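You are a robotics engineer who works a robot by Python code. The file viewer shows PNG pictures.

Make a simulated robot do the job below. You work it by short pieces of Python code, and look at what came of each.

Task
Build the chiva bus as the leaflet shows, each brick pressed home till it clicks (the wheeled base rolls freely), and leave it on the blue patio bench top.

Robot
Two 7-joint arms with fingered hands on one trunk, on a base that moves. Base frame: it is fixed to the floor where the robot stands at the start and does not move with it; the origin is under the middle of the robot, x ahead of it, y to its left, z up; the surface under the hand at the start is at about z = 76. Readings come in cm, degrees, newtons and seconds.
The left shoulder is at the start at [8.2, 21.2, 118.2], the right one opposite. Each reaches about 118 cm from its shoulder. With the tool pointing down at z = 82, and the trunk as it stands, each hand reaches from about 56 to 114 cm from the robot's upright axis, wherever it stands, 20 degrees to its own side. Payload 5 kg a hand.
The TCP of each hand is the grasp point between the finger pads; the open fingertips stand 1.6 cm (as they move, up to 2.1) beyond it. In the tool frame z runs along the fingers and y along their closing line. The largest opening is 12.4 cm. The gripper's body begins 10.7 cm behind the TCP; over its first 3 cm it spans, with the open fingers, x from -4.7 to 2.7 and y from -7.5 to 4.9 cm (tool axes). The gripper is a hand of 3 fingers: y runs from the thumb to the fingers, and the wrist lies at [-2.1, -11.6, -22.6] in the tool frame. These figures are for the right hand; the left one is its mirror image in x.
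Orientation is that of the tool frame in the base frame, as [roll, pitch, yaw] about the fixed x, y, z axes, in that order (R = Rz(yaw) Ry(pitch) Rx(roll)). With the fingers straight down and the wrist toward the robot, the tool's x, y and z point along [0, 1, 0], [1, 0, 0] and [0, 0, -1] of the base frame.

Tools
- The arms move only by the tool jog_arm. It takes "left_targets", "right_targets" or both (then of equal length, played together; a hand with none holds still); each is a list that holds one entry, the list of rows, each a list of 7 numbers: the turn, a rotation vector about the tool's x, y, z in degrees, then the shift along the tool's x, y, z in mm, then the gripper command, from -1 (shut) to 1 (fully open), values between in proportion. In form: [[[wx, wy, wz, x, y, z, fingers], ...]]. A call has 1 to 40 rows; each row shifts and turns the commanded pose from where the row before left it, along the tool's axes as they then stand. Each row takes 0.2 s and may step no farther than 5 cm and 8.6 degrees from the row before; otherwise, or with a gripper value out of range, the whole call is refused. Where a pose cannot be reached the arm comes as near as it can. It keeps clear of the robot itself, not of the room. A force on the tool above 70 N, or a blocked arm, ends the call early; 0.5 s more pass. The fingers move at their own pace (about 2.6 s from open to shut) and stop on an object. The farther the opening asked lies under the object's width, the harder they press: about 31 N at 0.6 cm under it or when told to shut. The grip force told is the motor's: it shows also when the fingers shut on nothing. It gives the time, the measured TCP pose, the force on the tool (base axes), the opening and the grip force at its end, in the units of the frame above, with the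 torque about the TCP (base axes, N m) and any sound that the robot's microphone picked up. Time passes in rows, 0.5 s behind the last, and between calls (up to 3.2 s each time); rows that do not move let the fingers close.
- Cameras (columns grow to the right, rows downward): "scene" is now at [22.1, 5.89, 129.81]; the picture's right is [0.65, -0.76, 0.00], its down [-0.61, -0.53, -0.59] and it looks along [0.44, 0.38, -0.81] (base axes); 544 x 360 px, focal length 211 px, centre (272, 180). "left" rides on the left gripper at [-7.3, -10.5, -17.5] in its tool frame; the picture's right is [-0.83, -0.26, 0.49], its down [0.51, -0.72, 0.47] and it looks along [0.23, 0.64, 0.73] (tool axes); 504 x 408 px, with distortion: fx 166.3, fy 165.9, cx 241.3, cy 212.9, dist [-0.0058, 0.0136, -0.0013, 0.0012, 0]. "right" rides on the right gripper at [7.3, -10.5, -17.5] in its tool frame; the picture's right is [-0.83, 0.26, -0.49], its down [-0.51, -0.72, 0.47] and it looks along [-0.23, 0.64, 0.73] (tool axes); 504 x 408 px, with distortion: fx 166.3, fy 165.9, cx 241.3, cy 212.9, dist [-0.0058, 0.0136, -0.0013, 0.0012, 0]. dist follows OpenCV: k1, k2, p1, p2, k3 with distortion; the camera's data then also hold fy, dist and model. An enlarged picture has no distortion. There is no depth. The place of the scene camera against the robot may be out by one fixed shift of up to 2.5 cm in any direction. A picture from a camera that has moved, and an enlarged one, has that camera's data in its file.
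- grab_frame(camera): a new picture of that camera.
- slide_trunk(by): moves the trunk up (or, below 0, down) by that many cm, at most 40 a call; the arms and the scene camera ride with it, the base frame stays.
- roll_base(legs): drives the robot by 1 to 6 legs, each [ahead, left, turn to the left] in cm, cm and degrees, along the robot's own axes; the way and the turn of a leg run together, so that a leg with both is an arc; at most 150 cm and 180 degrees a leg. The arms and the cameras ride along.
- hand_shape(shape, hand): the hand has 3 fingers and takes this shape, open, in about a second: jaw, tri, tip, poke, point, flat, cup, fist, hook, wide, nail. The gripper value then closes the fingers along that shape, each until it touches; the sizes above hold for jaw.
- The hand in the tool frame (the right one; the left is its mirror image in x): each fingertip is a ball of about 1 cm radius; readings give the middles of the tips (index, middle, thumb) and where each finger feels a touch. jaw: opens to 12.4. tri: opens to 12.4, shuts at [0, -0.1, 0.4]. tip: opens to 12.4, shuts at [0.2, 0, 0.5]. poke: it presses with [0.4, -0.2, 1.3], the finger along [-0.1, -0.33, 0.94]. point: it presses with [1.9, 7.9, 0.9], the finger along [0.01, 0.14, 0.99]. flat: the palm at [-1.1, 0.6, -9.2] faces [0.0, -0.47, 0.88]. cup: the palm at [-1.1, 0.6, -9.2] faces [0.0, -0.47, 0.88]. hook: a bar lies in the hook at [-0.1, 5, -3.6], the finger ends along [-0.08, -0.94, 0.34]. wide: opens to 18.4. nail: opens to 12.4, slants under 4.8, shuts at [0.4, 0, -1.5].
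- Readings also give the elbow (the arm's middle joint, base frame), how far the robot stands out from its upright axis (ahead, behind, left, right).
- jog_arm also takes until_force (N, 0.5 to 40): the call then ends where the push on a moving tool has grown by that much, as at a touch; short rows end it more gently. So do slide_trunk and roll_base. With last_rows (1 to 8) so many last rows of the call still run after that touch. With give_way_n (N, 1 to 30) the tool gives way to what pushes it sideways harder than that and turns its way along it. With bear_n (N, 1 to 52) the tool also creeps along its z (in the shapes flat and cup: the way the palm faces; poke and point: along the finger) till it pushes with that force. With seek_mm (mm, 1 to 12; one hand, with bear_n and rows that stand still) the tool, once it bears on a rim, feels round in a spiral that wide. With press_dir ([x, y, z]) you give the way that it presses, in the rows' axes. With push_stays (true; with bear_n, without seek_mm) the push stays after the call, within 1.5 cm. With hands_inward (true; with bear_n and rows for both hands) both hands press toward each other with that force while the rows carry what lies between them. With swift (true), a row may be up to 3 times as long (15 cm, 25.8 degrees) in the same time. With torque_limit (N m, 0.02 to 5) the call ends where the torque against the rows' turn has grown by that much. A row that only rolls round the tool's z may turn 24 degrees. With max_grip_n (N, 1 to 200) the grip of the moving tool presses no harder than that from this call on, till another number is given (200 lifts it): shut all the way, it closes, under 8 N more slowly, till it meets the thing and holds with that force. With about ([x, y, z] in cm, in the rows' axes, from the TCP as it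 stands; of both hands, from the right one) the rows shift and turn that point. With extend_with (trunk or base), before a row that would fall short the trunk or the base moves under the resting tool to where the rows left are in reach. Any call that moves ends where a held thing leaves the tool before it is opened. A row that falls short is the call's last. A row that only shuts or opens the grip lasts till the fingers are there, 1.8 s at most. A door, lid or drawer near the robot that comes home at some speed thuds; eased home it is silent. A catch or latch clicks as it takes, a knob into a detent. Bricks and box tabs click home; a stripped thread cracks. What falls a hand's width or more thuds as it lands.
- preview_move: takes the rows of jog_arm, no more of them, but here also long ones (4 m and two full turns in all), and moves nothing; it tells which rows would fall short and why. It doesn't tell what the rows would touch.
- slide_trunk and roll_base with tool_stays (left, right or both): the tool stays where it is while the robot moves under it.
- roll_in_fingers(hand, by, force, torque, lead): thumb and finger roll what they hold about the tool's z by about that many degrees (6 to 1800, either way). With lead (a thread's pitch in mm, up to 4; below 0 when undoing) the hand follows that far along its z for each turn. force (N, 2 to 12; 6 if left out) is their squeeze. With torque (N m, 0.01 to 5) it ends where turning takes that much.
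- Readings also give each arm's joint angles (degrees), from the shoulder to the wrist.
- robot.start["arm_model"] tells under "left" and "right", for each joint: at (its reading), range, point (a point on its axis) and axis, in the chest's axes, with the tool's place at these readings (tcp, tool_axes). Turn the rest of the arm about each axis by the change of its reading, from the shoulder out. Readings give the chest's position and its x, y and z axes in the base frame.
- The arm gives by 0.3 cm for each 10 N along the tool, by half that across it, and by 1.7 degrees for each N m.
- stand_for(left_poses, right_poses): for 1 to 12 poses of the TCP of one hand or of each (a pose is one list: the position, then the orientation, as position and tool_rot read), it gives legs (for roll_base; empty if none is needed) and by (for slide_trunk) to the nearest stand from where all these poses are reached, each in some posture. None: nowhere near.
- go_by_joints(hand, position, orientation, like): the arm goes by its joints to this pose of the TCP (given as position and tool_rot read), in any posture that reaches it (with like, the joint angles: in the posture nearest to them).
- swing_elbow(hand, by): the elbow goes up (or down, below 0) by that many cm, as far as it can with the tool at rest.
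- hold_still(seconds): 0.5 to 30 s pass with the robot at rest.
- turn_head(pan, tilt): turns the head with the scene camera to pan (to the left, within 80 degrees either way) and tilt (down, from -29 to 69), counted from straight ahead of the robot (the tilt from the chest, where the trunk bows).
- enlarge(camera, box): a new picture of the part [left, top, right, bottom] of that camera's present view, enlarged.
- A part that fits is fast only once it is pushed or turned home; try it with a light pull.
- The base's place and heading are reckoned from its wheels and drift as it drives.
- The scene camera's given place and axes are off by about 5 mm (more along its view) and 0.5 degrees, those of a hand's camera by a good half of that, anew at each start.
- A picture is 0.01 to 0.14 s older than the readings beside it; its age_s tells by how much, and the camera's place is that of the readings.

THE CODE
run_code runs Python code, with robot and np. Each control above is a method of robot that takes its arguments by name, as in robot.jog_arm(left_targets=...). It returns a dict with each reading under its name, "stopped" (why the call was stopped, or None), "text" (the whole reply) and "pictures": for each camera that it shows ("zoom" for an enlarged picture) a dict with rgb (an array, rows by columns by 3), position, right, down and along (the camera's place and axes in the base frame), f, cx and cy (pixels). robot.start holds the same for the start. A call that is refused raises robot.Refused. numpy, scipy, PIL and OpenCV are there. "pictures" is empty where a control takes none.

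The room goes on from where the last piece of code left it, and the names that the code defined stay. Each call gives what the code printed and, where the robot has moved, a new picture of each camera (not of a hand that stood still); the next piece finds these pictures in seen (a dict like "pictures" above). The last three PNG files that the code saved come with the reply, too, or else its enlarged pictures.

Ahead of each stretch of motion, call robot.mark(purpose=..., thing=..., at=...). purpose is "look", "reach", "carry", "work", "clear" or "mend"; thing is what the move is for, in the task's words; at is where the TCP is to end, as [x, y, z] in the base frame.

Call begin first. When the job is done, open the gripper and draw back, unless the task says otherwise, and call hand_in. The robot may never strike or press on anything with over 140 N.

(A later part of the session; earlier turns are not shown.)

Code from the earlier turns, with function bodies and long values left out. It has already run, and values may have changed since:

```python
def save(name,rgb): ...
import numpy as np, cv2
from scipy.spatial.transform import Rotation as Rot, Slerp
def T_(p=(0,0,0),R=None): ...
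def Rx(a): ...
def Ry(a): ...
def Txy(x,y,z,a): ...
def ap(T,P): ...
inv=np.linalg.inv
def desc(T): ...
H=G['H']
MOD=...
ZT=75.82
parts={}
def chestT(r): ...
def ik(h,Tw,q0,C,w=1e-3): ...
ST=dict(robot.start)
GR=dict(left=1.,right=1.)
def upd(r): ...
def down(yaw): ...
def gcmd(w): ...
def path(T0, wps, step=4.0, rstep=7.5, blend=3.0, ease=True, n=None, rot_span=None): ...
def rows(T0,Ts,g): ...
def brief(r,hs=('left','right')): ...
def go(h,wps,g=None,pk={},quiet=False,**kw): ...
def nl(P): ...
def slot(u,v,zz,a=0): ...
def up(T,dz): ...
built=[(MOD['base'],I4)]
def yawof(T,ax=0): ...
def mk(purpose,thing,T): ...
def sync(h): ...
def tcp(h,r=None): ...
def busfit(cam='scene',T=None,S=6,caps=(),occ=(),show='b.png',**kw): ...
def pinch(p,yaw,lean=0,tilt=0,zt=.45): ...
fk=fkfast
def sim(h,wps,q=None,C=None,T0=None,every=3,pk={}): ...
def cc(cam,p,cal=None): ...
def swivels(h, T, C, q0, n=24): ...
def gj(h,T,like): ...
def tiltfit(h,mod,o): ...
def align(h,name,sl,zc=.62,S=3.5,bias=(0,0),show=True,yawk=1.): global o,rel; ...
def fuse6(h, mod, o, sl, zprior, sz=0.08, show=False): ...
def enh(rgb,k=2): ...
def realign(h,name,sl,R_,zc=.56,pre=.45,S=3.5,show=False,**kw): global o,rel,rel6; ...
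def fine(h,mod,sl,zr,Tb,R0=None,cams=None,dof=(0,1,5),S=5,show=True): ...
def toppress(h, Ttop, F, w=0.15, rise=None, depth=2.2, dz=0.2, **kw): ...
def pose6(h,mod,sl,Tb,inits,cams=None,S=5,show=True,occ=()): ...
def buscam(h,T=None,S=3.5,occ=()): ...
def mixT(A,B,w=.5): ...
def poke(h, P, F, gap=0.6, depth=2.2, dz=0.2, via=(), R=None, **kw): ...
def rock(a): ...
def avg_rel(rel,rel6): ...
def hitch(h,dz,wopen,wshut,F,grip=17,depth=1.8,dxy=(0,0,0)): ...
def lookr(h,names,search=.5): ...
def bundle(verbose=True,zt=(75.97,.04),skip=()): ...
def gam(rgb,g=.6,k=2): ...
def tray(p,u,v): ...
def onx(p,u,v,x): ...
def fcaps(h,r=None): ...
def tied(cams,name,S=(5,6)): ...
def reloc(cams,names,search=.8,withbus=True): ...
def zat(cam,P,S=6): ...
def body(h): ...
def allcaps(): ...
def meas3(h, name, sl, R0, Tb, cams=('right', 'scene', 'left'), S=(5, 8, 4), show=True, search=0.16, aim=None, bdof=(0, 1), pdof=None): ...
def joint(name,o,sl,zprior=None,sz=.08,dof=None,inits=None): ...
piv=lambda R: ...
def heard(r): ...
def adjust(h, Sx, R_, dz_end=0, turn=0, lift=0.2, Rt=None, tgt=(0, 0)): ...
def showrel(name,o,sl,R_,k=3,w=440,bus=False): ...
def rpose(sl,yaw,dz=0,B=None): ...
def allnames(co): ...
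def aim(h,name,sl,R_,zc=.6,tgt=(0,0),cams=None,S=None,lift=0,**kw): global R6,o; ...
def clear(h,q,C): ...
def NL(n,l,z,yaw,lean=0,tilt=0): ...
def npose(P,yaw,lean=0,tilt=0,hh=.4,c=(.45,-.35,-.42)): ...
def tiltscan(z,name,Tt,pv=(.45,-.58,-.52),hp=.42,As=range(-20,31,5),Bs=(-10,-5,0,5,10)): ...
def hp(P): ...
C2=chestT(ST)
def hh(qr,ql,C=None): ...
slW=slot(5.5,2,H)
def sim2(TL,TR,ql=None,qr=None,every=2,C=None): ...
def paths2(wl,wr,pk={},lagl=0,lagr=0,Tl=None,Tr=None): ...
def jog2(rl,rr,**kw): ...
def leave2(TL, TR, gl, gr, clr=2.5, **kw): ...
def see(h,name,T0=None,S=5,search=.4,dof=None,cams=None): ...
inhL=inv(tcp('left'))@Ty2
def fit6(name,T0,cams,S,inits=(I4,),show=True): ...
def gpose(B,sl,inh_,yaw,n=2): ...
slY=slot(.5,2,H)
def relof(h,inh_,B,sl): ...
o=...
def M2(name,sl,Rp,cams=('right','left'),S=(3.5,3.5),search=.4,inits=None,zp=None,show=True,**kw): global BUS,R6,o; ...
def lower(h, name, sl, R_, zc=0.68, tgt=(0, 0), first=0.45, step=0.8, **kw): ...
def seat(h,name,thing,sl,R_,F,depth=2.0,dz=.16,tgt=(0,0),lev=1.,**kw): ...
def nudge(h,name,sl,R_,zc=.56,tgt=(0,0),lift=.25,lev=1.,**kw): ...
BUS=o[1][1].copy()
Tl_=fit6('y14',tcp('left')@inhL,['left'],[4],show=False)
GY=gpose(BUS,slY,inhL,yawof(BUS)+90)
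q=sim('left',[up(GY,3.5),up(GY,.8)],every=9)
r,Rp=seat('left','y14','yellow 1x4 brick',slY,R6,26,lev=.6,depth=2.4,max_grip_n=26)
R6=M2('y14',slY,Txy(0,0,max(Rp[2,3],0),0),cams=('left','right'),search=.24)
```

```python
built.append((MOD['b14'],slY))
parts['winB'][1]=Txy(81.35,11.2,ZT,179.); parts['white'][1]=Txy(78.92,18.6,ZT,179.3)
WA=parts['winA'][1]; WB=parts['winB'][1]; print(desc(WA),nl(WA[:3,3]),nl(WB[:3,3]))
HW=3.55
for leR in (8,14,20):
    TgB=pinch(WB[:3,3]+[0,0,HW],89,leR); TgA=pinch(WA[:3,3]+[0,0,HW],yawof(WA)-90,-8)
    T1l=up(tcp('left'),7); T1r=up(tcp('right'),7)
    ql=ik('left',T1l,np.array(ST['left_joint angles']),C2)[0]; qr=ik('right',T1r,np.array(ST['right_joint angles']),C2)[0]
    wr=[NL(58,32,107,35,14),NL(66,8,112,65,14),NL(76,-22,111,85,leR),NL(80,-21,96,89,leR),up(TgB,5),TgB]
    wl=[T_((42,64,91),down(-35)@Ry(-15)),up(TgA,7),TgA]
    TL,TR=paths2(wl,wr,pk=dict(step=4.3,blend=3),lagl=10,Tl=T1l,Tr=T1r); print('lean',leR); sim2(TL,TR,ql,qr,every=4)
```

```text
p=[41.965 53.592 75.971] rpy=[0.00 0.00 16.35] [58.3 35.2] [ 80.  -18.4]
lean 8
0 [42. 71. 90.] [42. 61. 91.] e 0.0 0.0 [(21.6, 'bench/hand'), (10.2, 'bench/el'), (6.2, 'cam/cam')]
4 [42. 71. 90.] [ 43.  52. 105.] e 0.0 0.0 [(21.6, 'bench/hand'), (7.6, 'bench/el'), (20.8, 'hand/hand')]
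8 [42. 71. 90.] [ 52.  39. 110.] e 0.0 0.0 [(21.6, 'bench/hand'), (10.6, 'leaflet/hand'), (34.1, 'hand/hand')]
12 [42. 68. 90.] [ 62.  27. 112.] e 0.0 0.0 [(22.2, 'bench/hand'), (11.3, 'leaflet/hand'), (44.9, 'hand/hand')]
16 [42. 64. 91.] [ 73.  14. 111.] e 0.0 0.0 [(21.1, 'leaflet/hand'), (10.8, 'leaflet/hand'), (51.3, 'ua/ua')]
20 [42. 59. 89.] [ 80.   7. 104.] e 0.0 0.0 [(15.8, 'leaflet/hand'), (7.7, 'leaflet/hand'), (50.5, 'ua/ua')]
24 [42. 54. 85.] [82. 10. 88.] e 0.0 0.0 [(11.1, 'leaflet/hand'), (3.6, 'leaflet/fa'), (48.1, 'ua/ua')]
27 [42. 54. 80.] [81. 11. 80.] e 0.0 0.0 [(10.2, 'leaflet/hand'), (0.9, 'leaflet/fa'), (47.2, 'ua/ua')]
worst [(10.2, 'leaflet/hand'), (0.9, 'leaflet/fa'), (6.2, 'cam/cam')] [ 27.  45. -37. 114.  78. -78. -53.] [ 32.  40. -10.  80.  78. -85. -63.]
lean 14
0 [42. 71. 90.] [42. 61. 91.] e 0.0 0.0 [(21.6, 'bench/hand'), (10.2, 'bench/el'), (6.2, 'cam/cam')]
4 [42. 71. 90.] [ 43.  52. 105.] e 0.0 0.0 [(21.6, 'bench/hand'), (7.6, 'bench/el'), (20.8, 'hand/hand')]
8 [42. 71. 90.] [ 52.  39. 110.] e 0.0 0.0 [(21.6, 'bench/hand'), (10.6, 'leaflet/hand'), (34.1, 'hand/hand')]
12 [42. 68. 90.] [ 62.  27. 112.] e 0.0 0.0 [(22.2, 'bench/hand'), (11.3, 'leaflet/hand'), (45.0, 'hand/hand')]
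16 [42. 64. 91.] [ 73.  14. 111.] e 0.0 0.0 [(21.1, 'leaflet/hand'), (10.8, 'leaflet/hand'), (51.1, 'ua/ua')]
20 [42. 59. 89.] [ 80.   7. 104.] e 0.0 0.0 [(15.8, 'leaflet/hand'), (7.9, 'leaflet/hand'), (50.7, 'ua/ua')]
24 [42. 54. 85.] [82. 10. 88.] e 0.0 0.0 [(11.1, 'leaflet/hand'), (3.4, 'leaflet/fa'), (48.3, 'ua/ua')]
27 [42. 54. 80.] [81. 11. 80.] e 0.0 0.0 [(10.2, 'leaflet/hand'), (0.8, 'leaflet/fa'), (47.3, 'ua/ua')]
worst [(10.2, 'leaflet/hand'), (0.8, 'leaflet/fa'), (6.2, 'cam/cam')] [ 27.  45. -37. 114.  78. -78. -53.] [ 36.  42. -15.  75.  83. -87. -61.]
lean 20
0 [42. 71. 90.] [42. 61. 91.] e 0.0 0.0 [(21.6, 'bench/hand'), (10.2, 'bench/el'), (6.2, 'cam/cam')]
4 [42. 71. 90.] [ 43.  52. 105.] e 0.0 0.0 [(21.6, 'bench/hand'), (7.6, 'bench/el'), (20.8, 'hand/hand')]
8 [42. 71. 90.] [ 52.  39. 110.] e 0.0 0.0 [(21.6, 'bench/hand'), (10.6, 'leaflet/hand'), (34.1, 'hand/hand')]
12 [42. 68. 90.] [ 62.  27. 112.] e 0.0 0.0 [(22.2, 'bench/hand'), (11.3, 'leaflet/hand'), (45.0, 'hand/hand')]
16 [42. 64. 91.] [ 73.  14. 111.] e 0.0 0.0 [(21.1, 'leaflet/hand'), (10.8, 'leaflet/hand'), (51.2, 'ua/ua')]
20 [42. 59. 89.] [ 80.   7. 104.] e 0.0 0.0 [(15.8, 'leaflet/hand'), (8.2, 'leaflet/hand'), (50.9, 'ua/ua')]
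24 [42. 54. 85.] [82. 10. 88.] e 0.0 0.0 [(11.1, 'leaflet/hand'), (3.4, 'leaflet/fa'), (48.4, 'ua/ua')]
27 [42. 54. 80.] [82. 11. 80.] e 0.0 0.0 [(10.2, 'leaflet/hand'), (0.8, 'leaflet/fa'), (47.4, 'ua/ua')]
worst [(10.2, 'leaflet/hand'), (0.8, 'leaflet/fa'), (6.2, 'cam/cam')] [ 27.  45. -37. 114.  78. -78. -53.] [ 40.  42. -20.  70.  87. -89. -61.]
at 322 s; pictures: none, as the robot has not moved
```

```python
def scan(h,T,q0,C=None,n=24):
    C=chestT(ST) if C is None else C; last=None
    for q in swivels(h,T,C,q0,n):
        if last is not None and np.abs(q-last).max()<4: continue
        last=q; pts=ap(C,fk(h,q)[1]); print('   ',np.round(q).astype(int),clear(h,q,C),nl(pts[3]),round(pts[3][2]))
for leR,tl in ((14,0),(14,-6),(22,-6)):
    print('winB',leR,tl); scan('right',pinch(WB[:3,3]+[0,0,HW],89,leR,tl),[36,42,-15,75,83,-87,-61])
print('white'); scan('right',pinch(parts['white'][1][:3,3]+[0,0,1.8],89.3,20,0),[50,42,-25,75,83,-87,-61])
```

```text
winB 14 0
    [ 100   56 -130   75  156  -46  -86] (4.9, 'leaflet/cam') [ 50.3 -38.3] 131
    [  97   57 -125   75  151  -47  -83] (4.9, 'leaflet/cam') [ 49.4 -38.9] 130
    [  92   59 -118   75  145  -49  -79] (4.9, 'leaflet/cam') [ 48.3 -39.4] 128
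    [  85   60 -107   75  138  -51  -75] (4.9, 'leaflet/cam') [ 46.7 -40. ] 126
    [ 78  61 -95  75 131 -54 -72] (4.9, 'leaflet/cam') [ 45.3 -40.3] 123
    [ 71  61 -83  75 124 -57 -69] (4.9, 'leaflet/cam') [ 44.  -40.3] 121
    [ 63  60 -72  75 118 -61 -66] (4.9, 'leaflet/cam') [ 42.7 -40.1] 118
    [ 56  58 -60  75 112 -65 -64] (4.4, 'leaflet/fa') [ 41.6 -39.4] 116
    [ 49  56 -48  75 105 -69 -63] (3.8, 'leaflet/fa') [ 40.5 -38.4] 113
    [ 44  52 -37  75  98 -75 -62] (3.0, 'leaflet/fa') [ 39.5 -36.8] 109
    [ 39  47 -26  75  91 -80 -61] (2.1, 'leaflet/fa') [ 38.8 -34.5] 106
    [ 36  42 -15  75  83 -87 -61] (0.8, 'leaflet/fa') [ 38.5 -31.5] 103
    [ 35  35  -6  75  74 -94 -63] (-0.8, 'leaflet/fa') [ 38.7 -27.9] 100
    [  35   29    3   75   66 -100  -65] (-2.5, 'leaflet/fa') [ 39.5 -23.8] 97
    [  35   25    9   75   60 -104  -67] (-3.7, 'leaflet/fa') [ 40.2 -21.1] 96
    [  36   21   15   75   53 -108  -70] (-5.0, 'leaflet/fa') [ 41.2 -18. ] 95
    [  37   17   19   75   48 -111  -72] (-5.9, 'leaflet/fa') [ 42.1 -15.7] 95
winB 14 -6
    [  92   59 -120   74  156  -48  -89] (6.0, 'leaflet/cam') [ 47.8 -39.8] 128
    [  87   60 -112   74  150  -50  -85] (6.0, 'leaflet/cam') [ 46.6 -40.3] 126
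    [  81   61 -102   74  144  -52  -82] (6.0, 'leaflet/cam') [ 45.3 -40.6] 125
    [ 74  62 -91  74 137 -54 -78] (6.0, 'leaflet/cam') [ 43.9 -40.8] 122
    [ 66  62 -79  74 130 -57 -75] (6.0, 'leaflet/cam') [ 42.6 -40.7] 120
    [ 59  60 -68  74 124 -60 -72] (6.0, 'leaflet/cam') [ 41.4 -40.4] 117
    [ 52  59 -56  74 117 -64 -69] (5.6, 'leaflet/fa') [ 40.2 -39.7] 115
    [ 46  56 -44  74 110 -68 -67] (5.1, 'leaflet/fa') [ 39.2 -38.5] 112
    [ 41  52 -33  74 103 -73 -66] (4.4, 'leaflet/fa') [ 38.3 -36.8] 109
    [ 37  47 -22  74  95 -79 -65] (3.4, 'leaflet/fa') [ 37.6 -34.4] 105
    [ 34  41 -12  74  87 -86 -64] (2.1, 'leaflet/fa') [ 37.5 -31.3] 102
    [ 33  35  -2  74  78 -93 -65] (0.5, 'leaflet/fa') [ 37.8 -27.6] 99
    [ 33  28   7  74  69 -99 -67] (-1.3, 'leaflet/fa') [ 38.7 -23.4] 97
    [  34   24   12   74   63 -104  -69] (-2.5, 'leaflet/fa') [ 39.6 -20.6] 96
    [  35   21   16   74   59 -106  -71] (-3.3, 'leaflet/fa') [ 40.4 -18.7] 95
    [  36   18   20   74   54 -109  -73] (-4.3, 'leaflet/fa') [ 41.3 -16.5] 95
    [  37   16   24   74   50 -111  -75] (-5.0, 'leaflet/fa') [ 42.1 -14.8] 94
winB 22 -6
    [  88   56 -116   67  157  -58  -84] (6.3, 'leaflet/fa') [ 49.3 -38.2] 126
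    [  86   57 -111   67  153  -59  -82] (6.3, 'leaflet/fa') [ 48.6 -38.5] 125
    [  83   57 -105   67  149  -60  -80] (6.2, 'leaflet/fa') [ 47.9 -38.7] 124
    [ 76  58 -94  67 142 -62 -77] (5.9, 'leaflet/fa') [ 46.5 -39. ] 122
    [ 69  58 -82  67 135 -64 -73] (5.6, 'leaflet/fa') [ 45.2 -39. ] 119
    [ 62  57 -70  67 128 -68 -71] (5.3, 'leaflet/fa') [ 43.9 -38.7] 117
    [ 56  55 -59  67 120 -71 -68] (4.9, 'leaflet/fa') [ 42.8 -38. ] 114
    [ 50  53 -47  67 113 -75 -66] (4.4, 'leaflet/fa') [ 41.8 -36.9] 111
    [ 45  49 -35  67 105 -80 -64] (3.7, 'leaflet/fa') [ 41.  -35.2] 108
    [ 41  45 -24  67  97 -86 -63] (2.8, 'leaflet/fa') [ 40.5 -33. ] 105
    [ 39  39 -14  67  89 -92 -63] (1.6, 'leaflet/fa') [ 40.4 -30.2] 103
    [ 38  34  -4  67  80 -98 -63] (0.3, 'leaflet/fa') [ 40.7 -26.8] 100
    [  38   29    3   67   72 -102  -65] (-0.9, 'leaflet/fa') [ 41.3 -24. ] 98
    [  38   26    8   67   67 -105  -66] (-1.6, 'leaflet/fa') [ 41.9 -22. ] 98
    [  39   23   13   67   62 -109  -67] (-2.5, 'leaflet/fa') [ 42.7 -19.8] 97
    [  39   21   17   67   57 -111  -69] (-3.1, 'leaflet/fa') [ 43.4 -18.1] 96
white
    [  95   50 -126   73  155  -47  -79] (1.5, 'leaflet/fa') [ 53.7 -34.9] 128
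    [  93   51 -122   73  151  -48  -77] (1.2, 'leaflet/fa') [ 53.  -35.4] 127
    [  89   52 -115   73  146  -50  -73] (0.8, 'leaflet/fa') [ 51.9 -36. ] 126
    [  83   54 -104   73  137  -52  -69] (0.2, 'leaflet/fa') [ 50.3 -36.6] 123
    [ 76  54 -93  73 130 -56 -65] (-0.4, 'leaflet/fa') [ 48.7 -37. ] 121
    [ 69  54 -82  73 122 -59 -62] (-1.0, 'leaflet/fa') [ 47.2 -36.9] 118
    [ 62  53 -70  73 115 -63 -60] (-1.6, 'leaflet/fa') [ 45.8 -36.5] 115
    [ 55  51 -59  73 108 -68 -58] (-2.3, 'leaflet/fa') [ 44.5 -35.6] 112
    [ 49  48 -47  73 101 -73 -56] (-2.9, 'leaflet/fa') [ 43.2 -34.2] 109
    [ 44  44 -36  73  94 -78 -55] (-3.7, 'leaflet/fa') [ 42.2 -32.2] 106
    [ 41  39 -25  73  86 -84 -55] (-4.8, 'leaflet/fa') [ 41.4 -29.5] 103
    [ 38  34 -15  73  78 -91 -56] (-6.1, 'leaflet/fa') [ 41.  -26.1] 100
    [ 37  27  -5  73  69 -97 -58] (-7.5, 'leaflet/fa') [ 41.1 -22.1] 97
    [  36   22    2   73   62 -102  -61] (-7.8, 'leaflet/fa') [ 41.5 -18.8] 96
    [  37   19    6   73   57 -105  -62] (-7.5, 'leaflet/fa') [ 42.  -16.5] 95
    [  37   15   12   73   51 -109  -65] (-7.2, 'leaflet/fa') [ 42.7 -13.6] 94
    [  38   12   16   73   45 -112  -68] (-6.9, 'leaflet/fa') [ 43.4 -11.2] 94
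at 322 s; pictures: none, as the robot has not moved
```

```python
TgB=pinch(WB[:3,3]+[0,0,HW],89,13,-4); TgA=pinch(WA[:3,3]+[0,0,HW],yawof(WA)-90,-8)
Tst=NL(80,-20,102,89,13,-4)
wr=[up(tcp('right'),7),NL(58,32,107,35,14),NL(66,8,112,65,14),NL(77,-19,111,85,13,-3),Tst]
wl=[up(tcp('left'),7),T_((42,64,91),down(-35)@Ry(-15)),up(TgA,8),up(TgA,3.2)]
TL,TR=paths2(wl,wr,pk=dict(step=4.3,blend=3)); ql,qr=sim2(TL,TR,every=3)
z0=ap(C2,fk('right',qr)[1])[3][2]
for q in swivels('right',Tst,C2,qr):
    dz=ap(C2,fk('right',q)[1])[3][2]-z0
    if 3<dz<17: print('elbow +%.0f'%dz,clear('right',q,C2)); sim('right',[up(TgB,5),TgB],q=q,T0=Tst,every=99)
```

```text
0 [42. 71. 84.] [42. 62. 85.] e 0.0 0.0 [(15.9, 'bench/hand'), (10.5, 'bench/el'), (4.4, 'cam/cam')]
3 [42. 70. 89.] [42. 58. 96.] e 0.0 0.0 [(20.7, 'bench/hand'), (9.3, 'bench/el'), (12.7, 'cam/cam')]
6 [42. 68. 90.] [ 43.  50. 107.] e 0.0 0.0 [(22.3, 'bench/hand'), (7.1, 'bench/el'), (18.2, 'hand/hand')]
9 [42. 65. 91.] [ 51.  41. 110.] e 0.0 0.0 [(22.3, 'leaflet/hand'), (10.6, 'leaflet/hand'), (24.8, 'hand/hand')]
12 [42. 62. 90.] [ 59.  31. 112.] e 0.0 0.0 [(18.9, 'leaflet/hand'), (11.4, 'leaflet/hand'), (32.9, 'hand/hand')]
15 [42. 58. 89.] [ 68.  21. 112.] e 0.0 0.0 [(15.5, 'leaflet/hand'), (10.9, 'leaflet/hand'), (41.1, 'hand/hand')]
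18 [42. 55. 88.] [ 76.  12. 111.] e 0.0 0.0 [(12.4, 'leaflet/hand'), (11.2, 'leaflet/hand'), (49.6, 'ua/ua')]
21 [42. 54. 84.] [ 81.  10. 103.] e 0.0 0.0 [(10.7, 'leaflet/hand'), (8.3, 'leaflet/hand'), (48.8, 'ua/ua')]
22 [42. 54. 83.] [ 82.  10. 102.] e 0.0 0.0 [(10.6, 'leaflet/hand'), (8.3, 'leaflet/hand'), (48.7, 'ua/ua')]
worst [(10.6, 'leaflet/hand'), (7.1, 'bench/el'), (4.4, 'cam/cam')] [ 28.  46. -36. 117.  79. -79. -50.] [ 41.  47.  -6.  89.  91. -99. -47.]
elbow +15 (5.7, 'right wall/el')
0 [ 81.8   9.9 100.3] e=0.00 [ 60.  68. -49.  88. 115. -74. -53.] elbow [ 51. -27. 122.] clear 5.8 right wall/el
7 [81.5 11.2 80. ] e=0.00 [ 51.  58. -53.  75. 112. -65. -67.] elbow [ 51. -23. 114.] clear 5.1 leaflet/fa
worst (4.5, 'leaflet/cam', 5)
elbow +12 (6.7, 'right wall/el')
0 [ 81.8   9.9 100.3] e=0.00 [ 52.  64. -37.  88. 110. -78. -51.] elbow [ 51. -26. 119.] clear 6.8 right wall/el
7 [81.5 11.2 80. ] e=0.00 [ 44.  55. -41.  75. 106. -69. -65.] elbow [ 50. -22. 111.] clear 4.6 leaflet/fa
worst (4.5, 'leaflet/cam', 5)
elbow +8 (8.3, 'leaflet/hand')
0 [ 81.8   9.9 100.3] e=0.00 [ 46.  60. -26.  88. 104. -84. -50.] elbow [ 50. -25. 115.] clear 8.0 leaflet/hand
7 [81.5 11.2 80. ] e=0.00 [ 39.  51. -30.  75.  98. -75. -64.] elbow [ 48. -20. 108.] clear 3.8 leaflet/fa
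worst (3.8, 'leaflet/fa', 7)
elbow +4 (8.3, 'leaflet/hand')
0 [ 81.8   9.9 100.3] e=0.00 [ 42.  54. -15.  88.  97. -90. -48.] elbow [ 50. -22. 111.] clear 8.0 leaflet/hand
7 [81.5 11.2 80. ] e=0.00 [ 36.  46. -20.  75.  91. -81. -63.] elbow [ 47. -18. 105.] clear 2.7 leaflet/fa
worst (2.7, 'leaflet/fa', 7)
at 322 s; pictures: none, as the robot has not moved
```

```python
slWn=slot(3,.5,H); slWf=slot(3,3.5,H); print(desc(BUS))
for dy in (0,2.5):
    Tp=pinch((BUS@slWn)[:3,3]+[0,dy,HW+14],yawof(BUS)+90,13,-4); Tp2=up(Tp,-14)
    q=sim('right',[Tp2],every=99)
    print(robot.stand_for(right_poses=[list(Tp2[:3,3])+list(Rot.from_matrix(Tp2[:3,:3]).as_euler('xyz',degrees=True))])['text'][:300])
z=zat('right',ap(tcp('left'),[0,-3,-3]),2.5); save('a.png',gam(z['rgb']))
Ti=inv(tcp('left')); print(z['f'],ap(Ti,z['position']))
```

```text
p=[41.901 64.891 79.174] rpy=[0.00 0.00 -91.01]
0 [41.4 63.5 83.5] e=0.00 [ 24.  -1. -62. 111. -26. -97.  84.] elbow [28. 14. 88.] clear 10.5 bench/el
2 [39.5 66.4 85.1] e=0.00 [  25.   -6.  -65.  106.  -34. -101.   82.] elbow [27. 19. 89.] clear 10.7 bench/el
worst (10.3, 'bench/el', 1)
legs: []
by: 0.0
0 [41.7 63.5 83.2] e=0.00 [ 24.  -0. -61. 111. -25. -96.  84.] elbow [28. 14. 88.] clear 10.5 bench/el
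3 [39.5 68.9 85.1] e=0.00 [  27.   -9.  -65.  102.  -33. -101.   84.] elbow [27. 21. 90.] clear 10.2 bench/el
worst (10.0, 'bench/el', 1)
legs: []
by: 0.0
415.2 [-14.5502155   -9.68193537 -15.16186387]
at 322 s; pictures: scene, a.png
```

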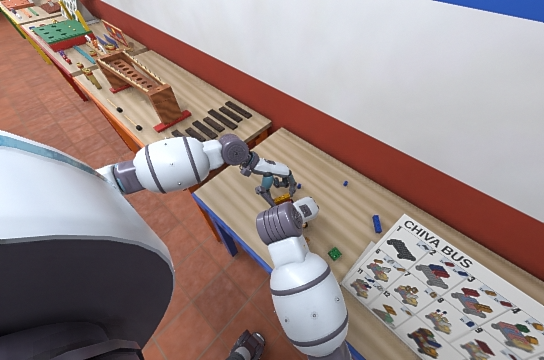

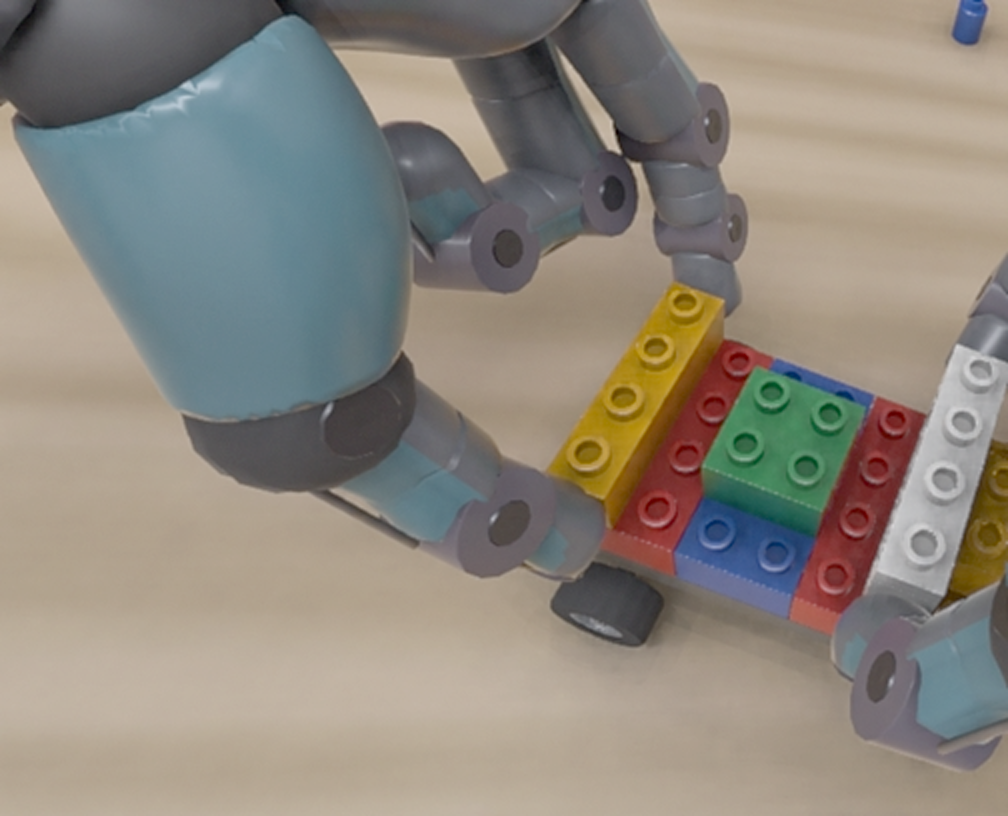

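```python
TgA=pinch(WA[:3,3]+[0,0,HW],yawof(WA)-90,-8,4)
L0=tcp('left'); L1=T_(BUS[:3,:3]@np.array([-2.,0,0])+[0,0,.12])@L0
TLa=[up(L0,.12)]*2+list(path(up(L0,.12),[L1],n=4))+[L1]*4
gl=[GR['left']]*7+[gcmd(7.6)]*3
TLb=list(path(L1,[up(L1,7),T_((42,64,91),down(-35)@Ry(-15)),up(TgA,8),up(TgA,3.2)],n=14,blend=3))
gl+=[gcmd(7.6) if i<2 else gcmd(2.9) for i in range(14)]
TL=TLa+TLb; R0_=tcp('right'); TR=list(path(up(R0_,.12),wr,n=len(TL),blend=3))
ql,qr=sim2(TL,TR,every=6)
mk('reach','yellow windows',TgB)
rl=[[0,0,0,0,0,0,GR['left']]]+rows(L0,TL,np.array(gl)); rr=[[0,0,0,0,0,0,gcmd(7.8)]]+rows(R0_,TR,gcmd(7.8))
print(np.abs(np.array(rl)[:,:3]).max(),np.abs(np.array(rr)[:,:3]).max(),np.linalg.norm(np.array(rl)[:,:3],axis=1).max(),np.linalg.norm(np.array(rl)[:,3:6],axis=1).max(),np.linalg.norm(np.array(rr)[:,3:6],axis=1).max())
```

```text
0 [42. 71. 83.] [42. 62. 85.] e 0.0 0.0 [(14.7, 'bench/hand'), (10.5, 'bench/el'), (4.7, 'cam/cam')]
6 [42. 73. 83.] [ 43.  51. 106.] e 0.0 0.0 [(14.7, 'bench/hand'), (6.8, 'bench/el'), (24.0, 'hand/cam')]
12 [42. 71. 90.] [ 57.  33. 112.] e 0.0 0.0 [(21.7, 'bench/hand'), (11.3, 'leaflet/hand'), (41.9, 'hand/hand')]
18 [42. 59. 90.] [ 74.  15. 111.] e 0.0 0.0 [(16.3, 'leaflet/hand'), (10.9, 'leaflet/hand'), (49.9, 'hand/hand')]
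23 [42. 54. 83.] [ 82.  10. 102.] e 0.0 0.0 [(10.3, 'leaflet/hand'), (8.3, 'leaflet/hand'), (48.6, 'ua/ua')]
worst [(10.3, 'leaflet/hand'), (6.8, 'bench/el'), (4.7, 'cam/cam')] [ 30.  45. -38. 118.  76. -82. -47.] [ 41.  47.  -6.  89.  91. -99. -47.]
7.3285245296686465 6.8054459526516204 7.8242142102773675 32.10004381182379 40.977843946876064
at 322 s; pictures: none, as the robot has not moved
```

```python
r=jog2(rl,rr)
if not r['stopped']:
    r=upd(robot.hand_shape(shape='tip',hand='right')); GR['right']=1
    r=upd(robot.swing_elbow(hand='right',by=12)); sync('right'); brief(r,('right',)); print(clear('right',ST['right_joint angles'],chestT(ST)))
    sim('right',[up(TgB,5),TgB],every=3)
BUS=busfit('scene',T=T_((0,2,0))@BUS,du=2.5,dv=.4,dy=2,show='b.png',caps=allcaps())
WA=see('left','winA',S=4,cams=['left','scene'])
```

```text
t=328.3 stopped=None
 left p=[42.02, 53.57, 83.09] rot=[-176.0, 8.2, 16.3] F=[0.0, -0.3, -0.7] M=[0.02, -0.02, 0.03] w=3.14 gf=0.0 tips=[[-0.06, 2.44, 0.52], [1.18, -0.4, -5.67], [-0.04, -2.51, 0.39]] q=[31.1, 45.7, -39.5, 117.8, 76.1, -81.0, -46.7] elbow=[3.28, 80.65, 102.64]
 right p=[81.85, 9.92, 102.42] rot=[176.6, -13.1, 178.7] F=[-0.6, -0.4, -0.6] M=[0.02, 0.01, 0.05] w=7.7 gf=0.1 tips=[[-0.03, 4.84, 0.45], [-1.18, -0.52, -5.69], [0.07, -5.04, 0.3]] q=[43.0, 51.1, -11.3, 88.9, 94.5, -95.0, -46.0] elbow=[50.2, -20.83, 110.47]
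  # left joints allow a turn about the tool's z of: [170.0, -150.0]
  # right joints allow a turn about the tool's z of: [210.0, -130.0]
t=331.1 stopped=None
 right p=[81.82, 9.93, 102.43] rot=[176.7, -13.1, 178.8] F=[0.0, 0.0, 0.7] M=[0.02, -0.03, 0.02] w=11.53 gf=0.0 tips=[[0.01, 6.77, 0.35], [-1.18, -0.52, -5.69], [0.0, -7.22, 0.16]] q=[59.7, 67.0, -45.9, 88.8, 113.3, -76.2, -50.6] elbow=[51.5, -27.05, 122.46]
(6.1, 'right wall/el')
0 [ 81.8  10.2 100.8] e=0.00 [ 59.  67. -46.  88. 113. -75. -52.] elbow [ 51. -27. 122.] clear 6.3 right wall/el
3 [81.6 10.8 90.4] e=0.00 [ 53.  63. -48.  83. 112. -69. -59.] elbow [ 51. -25. 118.] clear 7.2 leaflet/cam
6 [81.5 11.2 81. ] e=0.00 [ 49.  58. -50.  76. 111. -66. -66.] elbow [ 51. -23. 114.] clear 5.0 leaflet/cam
7 [81.5 11.2 80. ] e=0.00 [ 49.  57. -50.  75. 111. -66. -67.] elbow [ 51. -22. 113.] clear 4.9 leaflet/fa
worst (4.5, 'leaflet/cam', 5)
bus p=[42.066 66.525 79.174] rpy=[0.00 0.00 -91.18] [np.float64(0.65), np.float64(0.65), np.float64(0.65), np.float64(0.32)]
left winA p=[41.950 53.703 75.971] rpy=[0.00 0.00 16.31] 0.57 d [-0.02  0.11] | free z: -0.26
scene winA p=[41.971 53.559 75.971] rpy=[0.00 0.00 16.93] 0.61 d [ 0.01 -0.03] | free z: -2.33
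at 337 s; pictures: scene, right, left, b.png, left_m.png, scene_m.png
```

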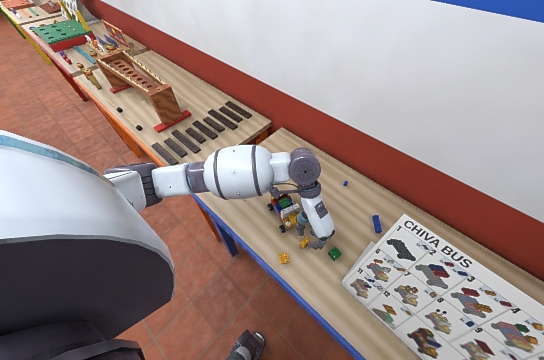

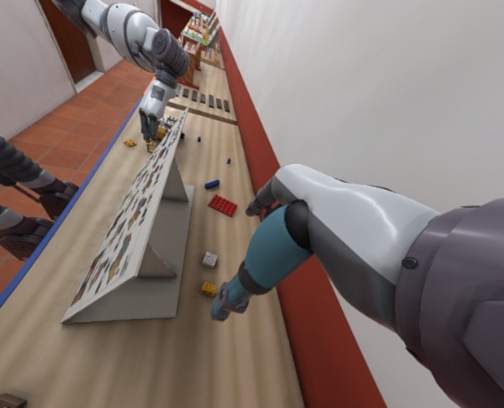

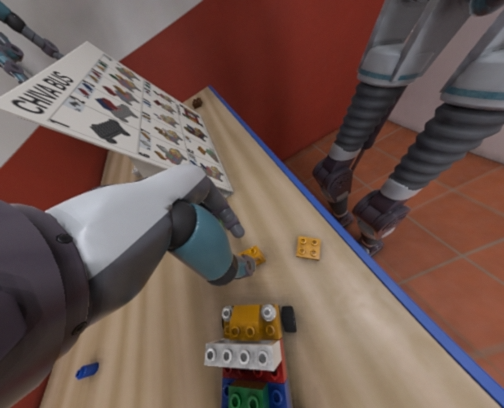

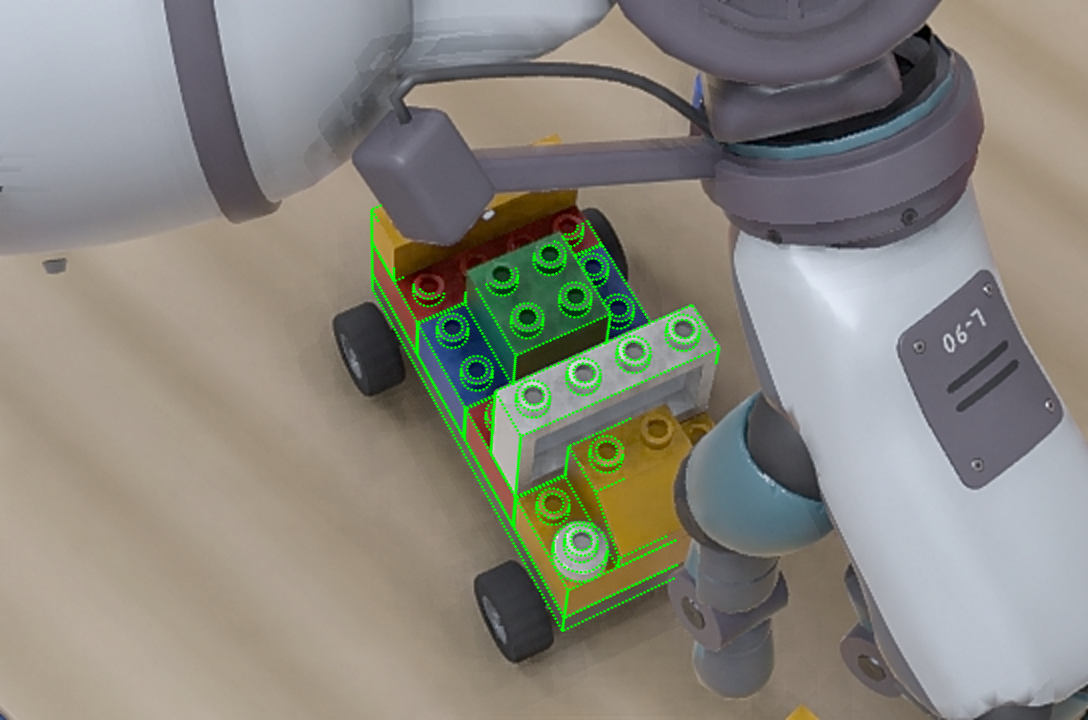

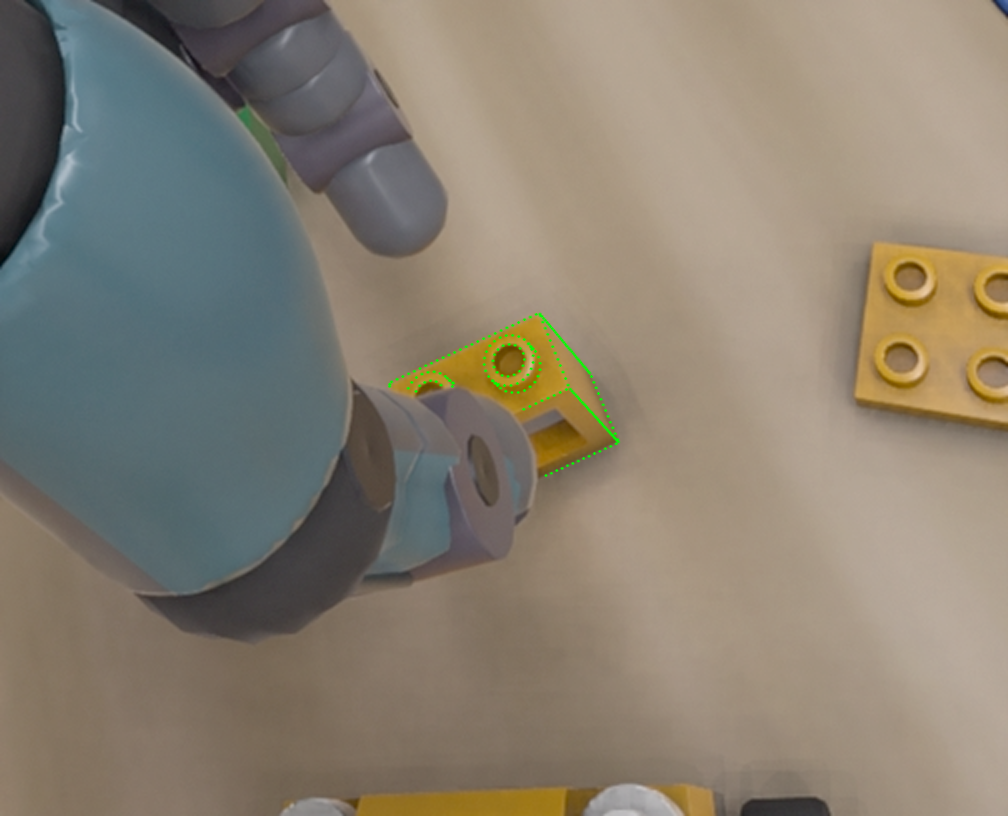

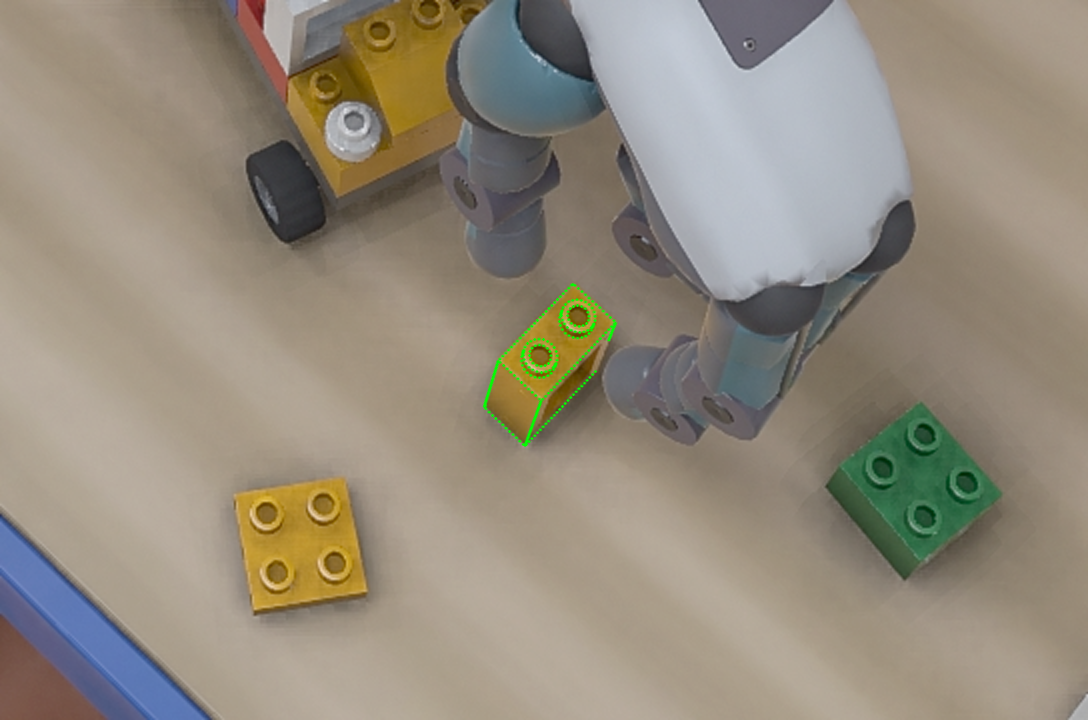

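```python
WA=Txy(41.955,53.66,ZT,16.5); TgA=pinch(WA[:3,3]+[0,0,HW-.03],yawof(WA)-90,-8,4)
WB=see('right','winB',S=6,search=.6); see('right','white',S=6)
TgB=pinch(WB[:3,3]+[0,0,HW-.03],yawof(WB)-90,13,-4)
TL,TR=paths2([TgA],[up(TgB,9),up(TgB,3.0)],pk=dict(step=2.0,blend=2))
r=jog2(rows(tcp('left'),TL,GR['left']),rows(tcp('right'),TR,gcmd(2.9)))
print(clear('right',ST['right_joint angles'],chestT(ST)))
WA2=see('left','winA',WA,S=4); WB=see('right','winB',WB,S=4)
print('left tips',np.round(ap(inv(WA2)@tcp('left'),np.array(ST['left_fingertips'])[[0,2]]),2).tolist())
```

```text
right winB p=[81.340 11.039 75.971] rpy=[0.00 0.00 178.98] 0.61 d [-0.01 -0.16] | free z: -0.28
right white p=[79.016 18.616 75.971] rpy=[0.00 0.00 179.38] 0.75 d [0.1  0.02] | free z: -0.23
t=345.5 stopped=None
 left p=[42.0, 53.25, 80.06] rot=[-176.0, 8.2, 16.7] F=[1.1, 0.6, 0.9] M=[-0.01, 0.01, -0.01] w=3.14 gf=0.1 tips=[[-0.06, 2.44, 0.52], [1.18, -0.4, -5.67], [-0.04, -2.51, 0.39]] q=[29.5, 44.9, -40.6, 115.2, 74.3, -78.8, -48.7] elbow=[2.91, 80.09, 101.6]
 right p=[81.15, 10.82, 82.84] rot=[176.1, -13.1, 178.9] F=[-0.1, -0.4, -0.8] M=[0.03, 0.01, -0.01] w=2.99 gf=0.1 tips=[[0.28, 2.43, 0.46], [-1.31, -0.5, -5.67], [-0.02, -2.46, 0.2]] q=[49.4, 59.2, -49.3, 78.2, 111.0, -66.4, -64.1] elbow=[50.89, -23.59, 114.87]
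  # left joints allow a turn about the tool's z of: [170.0, -160.0]
  # right joints allow a turn about the tool's z of: [210.0, -120.0]
(4.5, 'leaflet/cam')
left winA p=[41.972 53.717 75.971] rpy=[0.00 0.00 16.49] 0.64 d [0.02 0.06] | free z: -0.18
right winB p=[81.295 10.895 75.971] rpy=[0.00 0.00 179.36] 0.61 d [-0.04 -0.14] | free z: -0.32
left tips [[-0.24, -2.75, 3.33], [-0.16, 2.18, 3.79]]
at 345 s; pictures: scene, right, left, left_m.png, right_m.png
```

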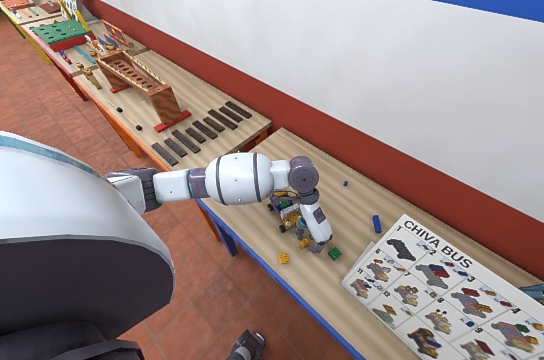

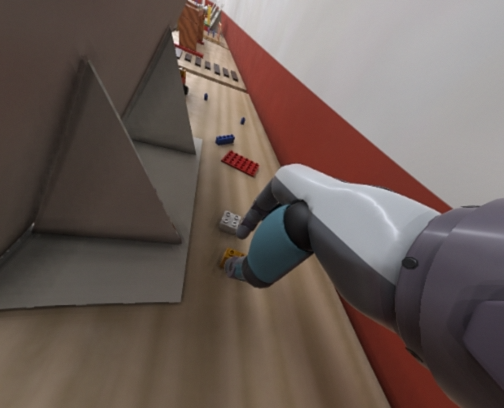

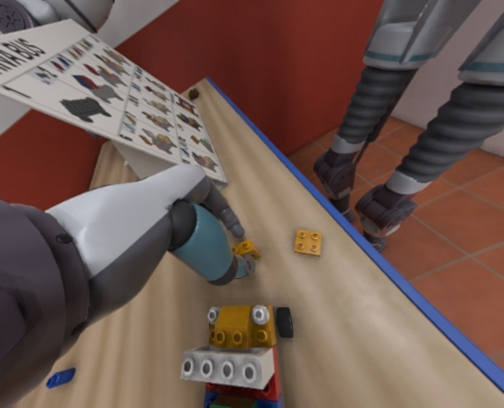

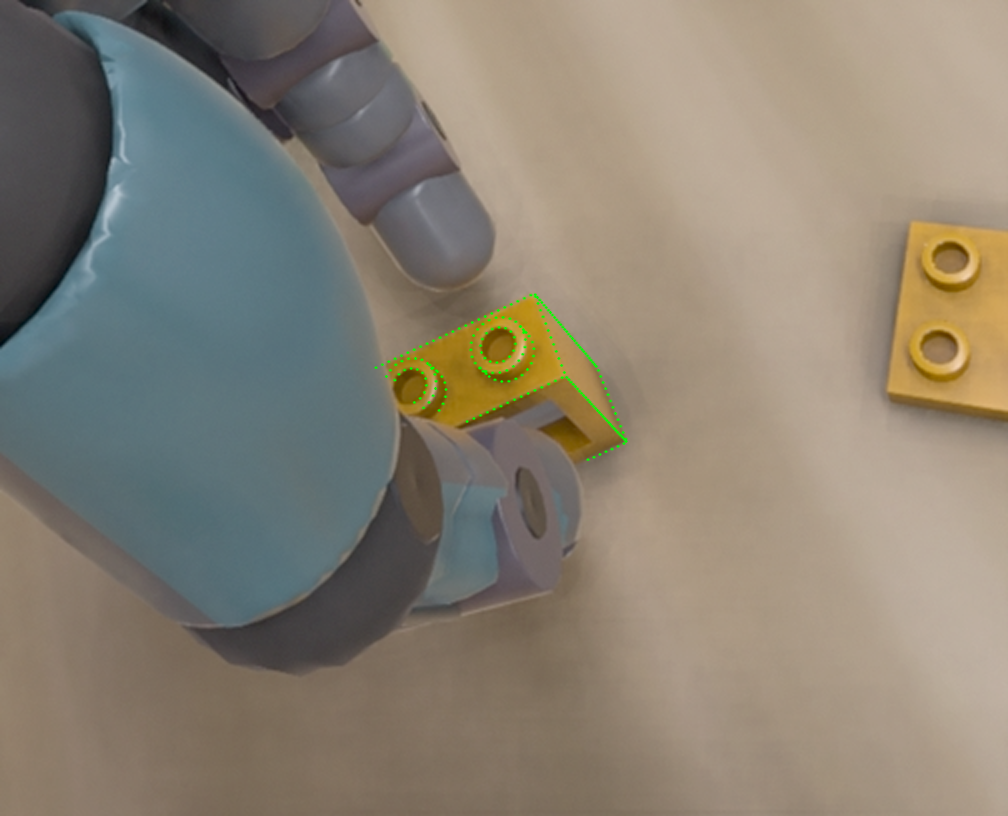

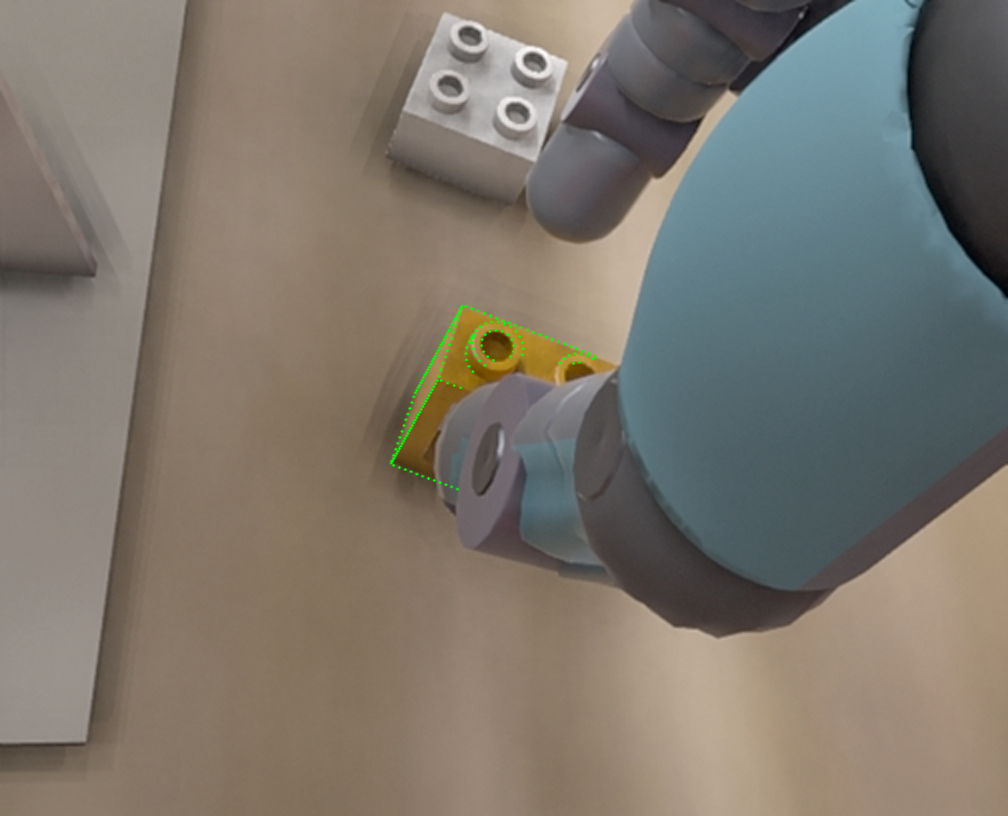

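```python
WA=WA2
def pose_tips(P,yaw,lean,tilt,c): return T_(P,down(yaw)@Ry(lean)@Rx(tilt))@T_(-np.array(c))
TgA=pose_tips(WA[:3,3]+[0,0,3.52],yawof(WA)-90,-8,.5,(0,-.08,.46))
TgB=pose_tips(WB[:3,3]+[0,0,3.6],yawof(WB)-90,13,-4,(.15,-.25,.35))
TL,TR=paths2([TgA],[TgB],pk=dict(step=.9))
r=jog2(rows(tcp('left'),TL,gcmd(2.3)),rows(tcp('right'),TR,[GR['right']]*(len(TR)-1)+[gcmd(2.5)]))
WA=see('left','winA',WA,S=4); WB=see('right','winB',WB,S=4)
for h,W in (('left',WA),('right',WB)): print(h,'tips',np.round(ap(inv(W)@tcp(h),np.array(ST[h+'_fingertips'])[[0,2]]),2).tolist())
```

```text
t=346.9 stopped=None
 left p=[42.07, 53.7, 80.02] rot=[-179.2, 7.7, 16.7] F=[-0.6, 0.7, -0.8] M=[0.01, -0.01, -0.02] w=2.09 gf=0.1 tips=[[-0.21, 2.05, 0.52], [1.29, -0.42, -5.55], [-0.02, -2.29, 0.38]] q=[28.1, 45.7, -38.9, 114.4, 77.3, -76.5, -51.7] elbow=[1.8, 80.39, 101.75]
 right p=[81.79, 11.2, 80.02] rot=[176.1, -13.0, 179.5] F=[1.3, 0.3, 0.6] M=[-0.01, -0.01, 0.02] w=2.37 gf=0.0 tips=[[0.32, 1.83, 0.43], [-1.27, -0.5, -5.84], [0.12, -1.78, 0.27]] q=[49.2, 56.5, -49.4, 74.2, 110.2, -66.8, -66.9] elbow=[51.41, -21.92, 113.07]
  # left joints allow a turn about the tool's z of: [170.0, -160.0]
  # right joints allow a turn about the tool's z of: [210.0, -120.0]
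left winA p=[41.985 53.755 75.971] rpy=[0.00 0.00 16.41] 0.67 d [0.01 0.04] | free z: -0.18
right winB p=[81.341 11.031 75.971] rpy=[0.00 0.00 179.27] 0.67 d [0.05 0.14] | free z: -0.26
left tips [[-0.13, -2.05, 3.42], [0.05, 2.29, 3.59]]
right tips [[-0.0, -2.11, 3.95], [-0.19, 1.5, 3.81]]
at 347 s; pictures: scene, right, left, left_m.png, right_m.png
```

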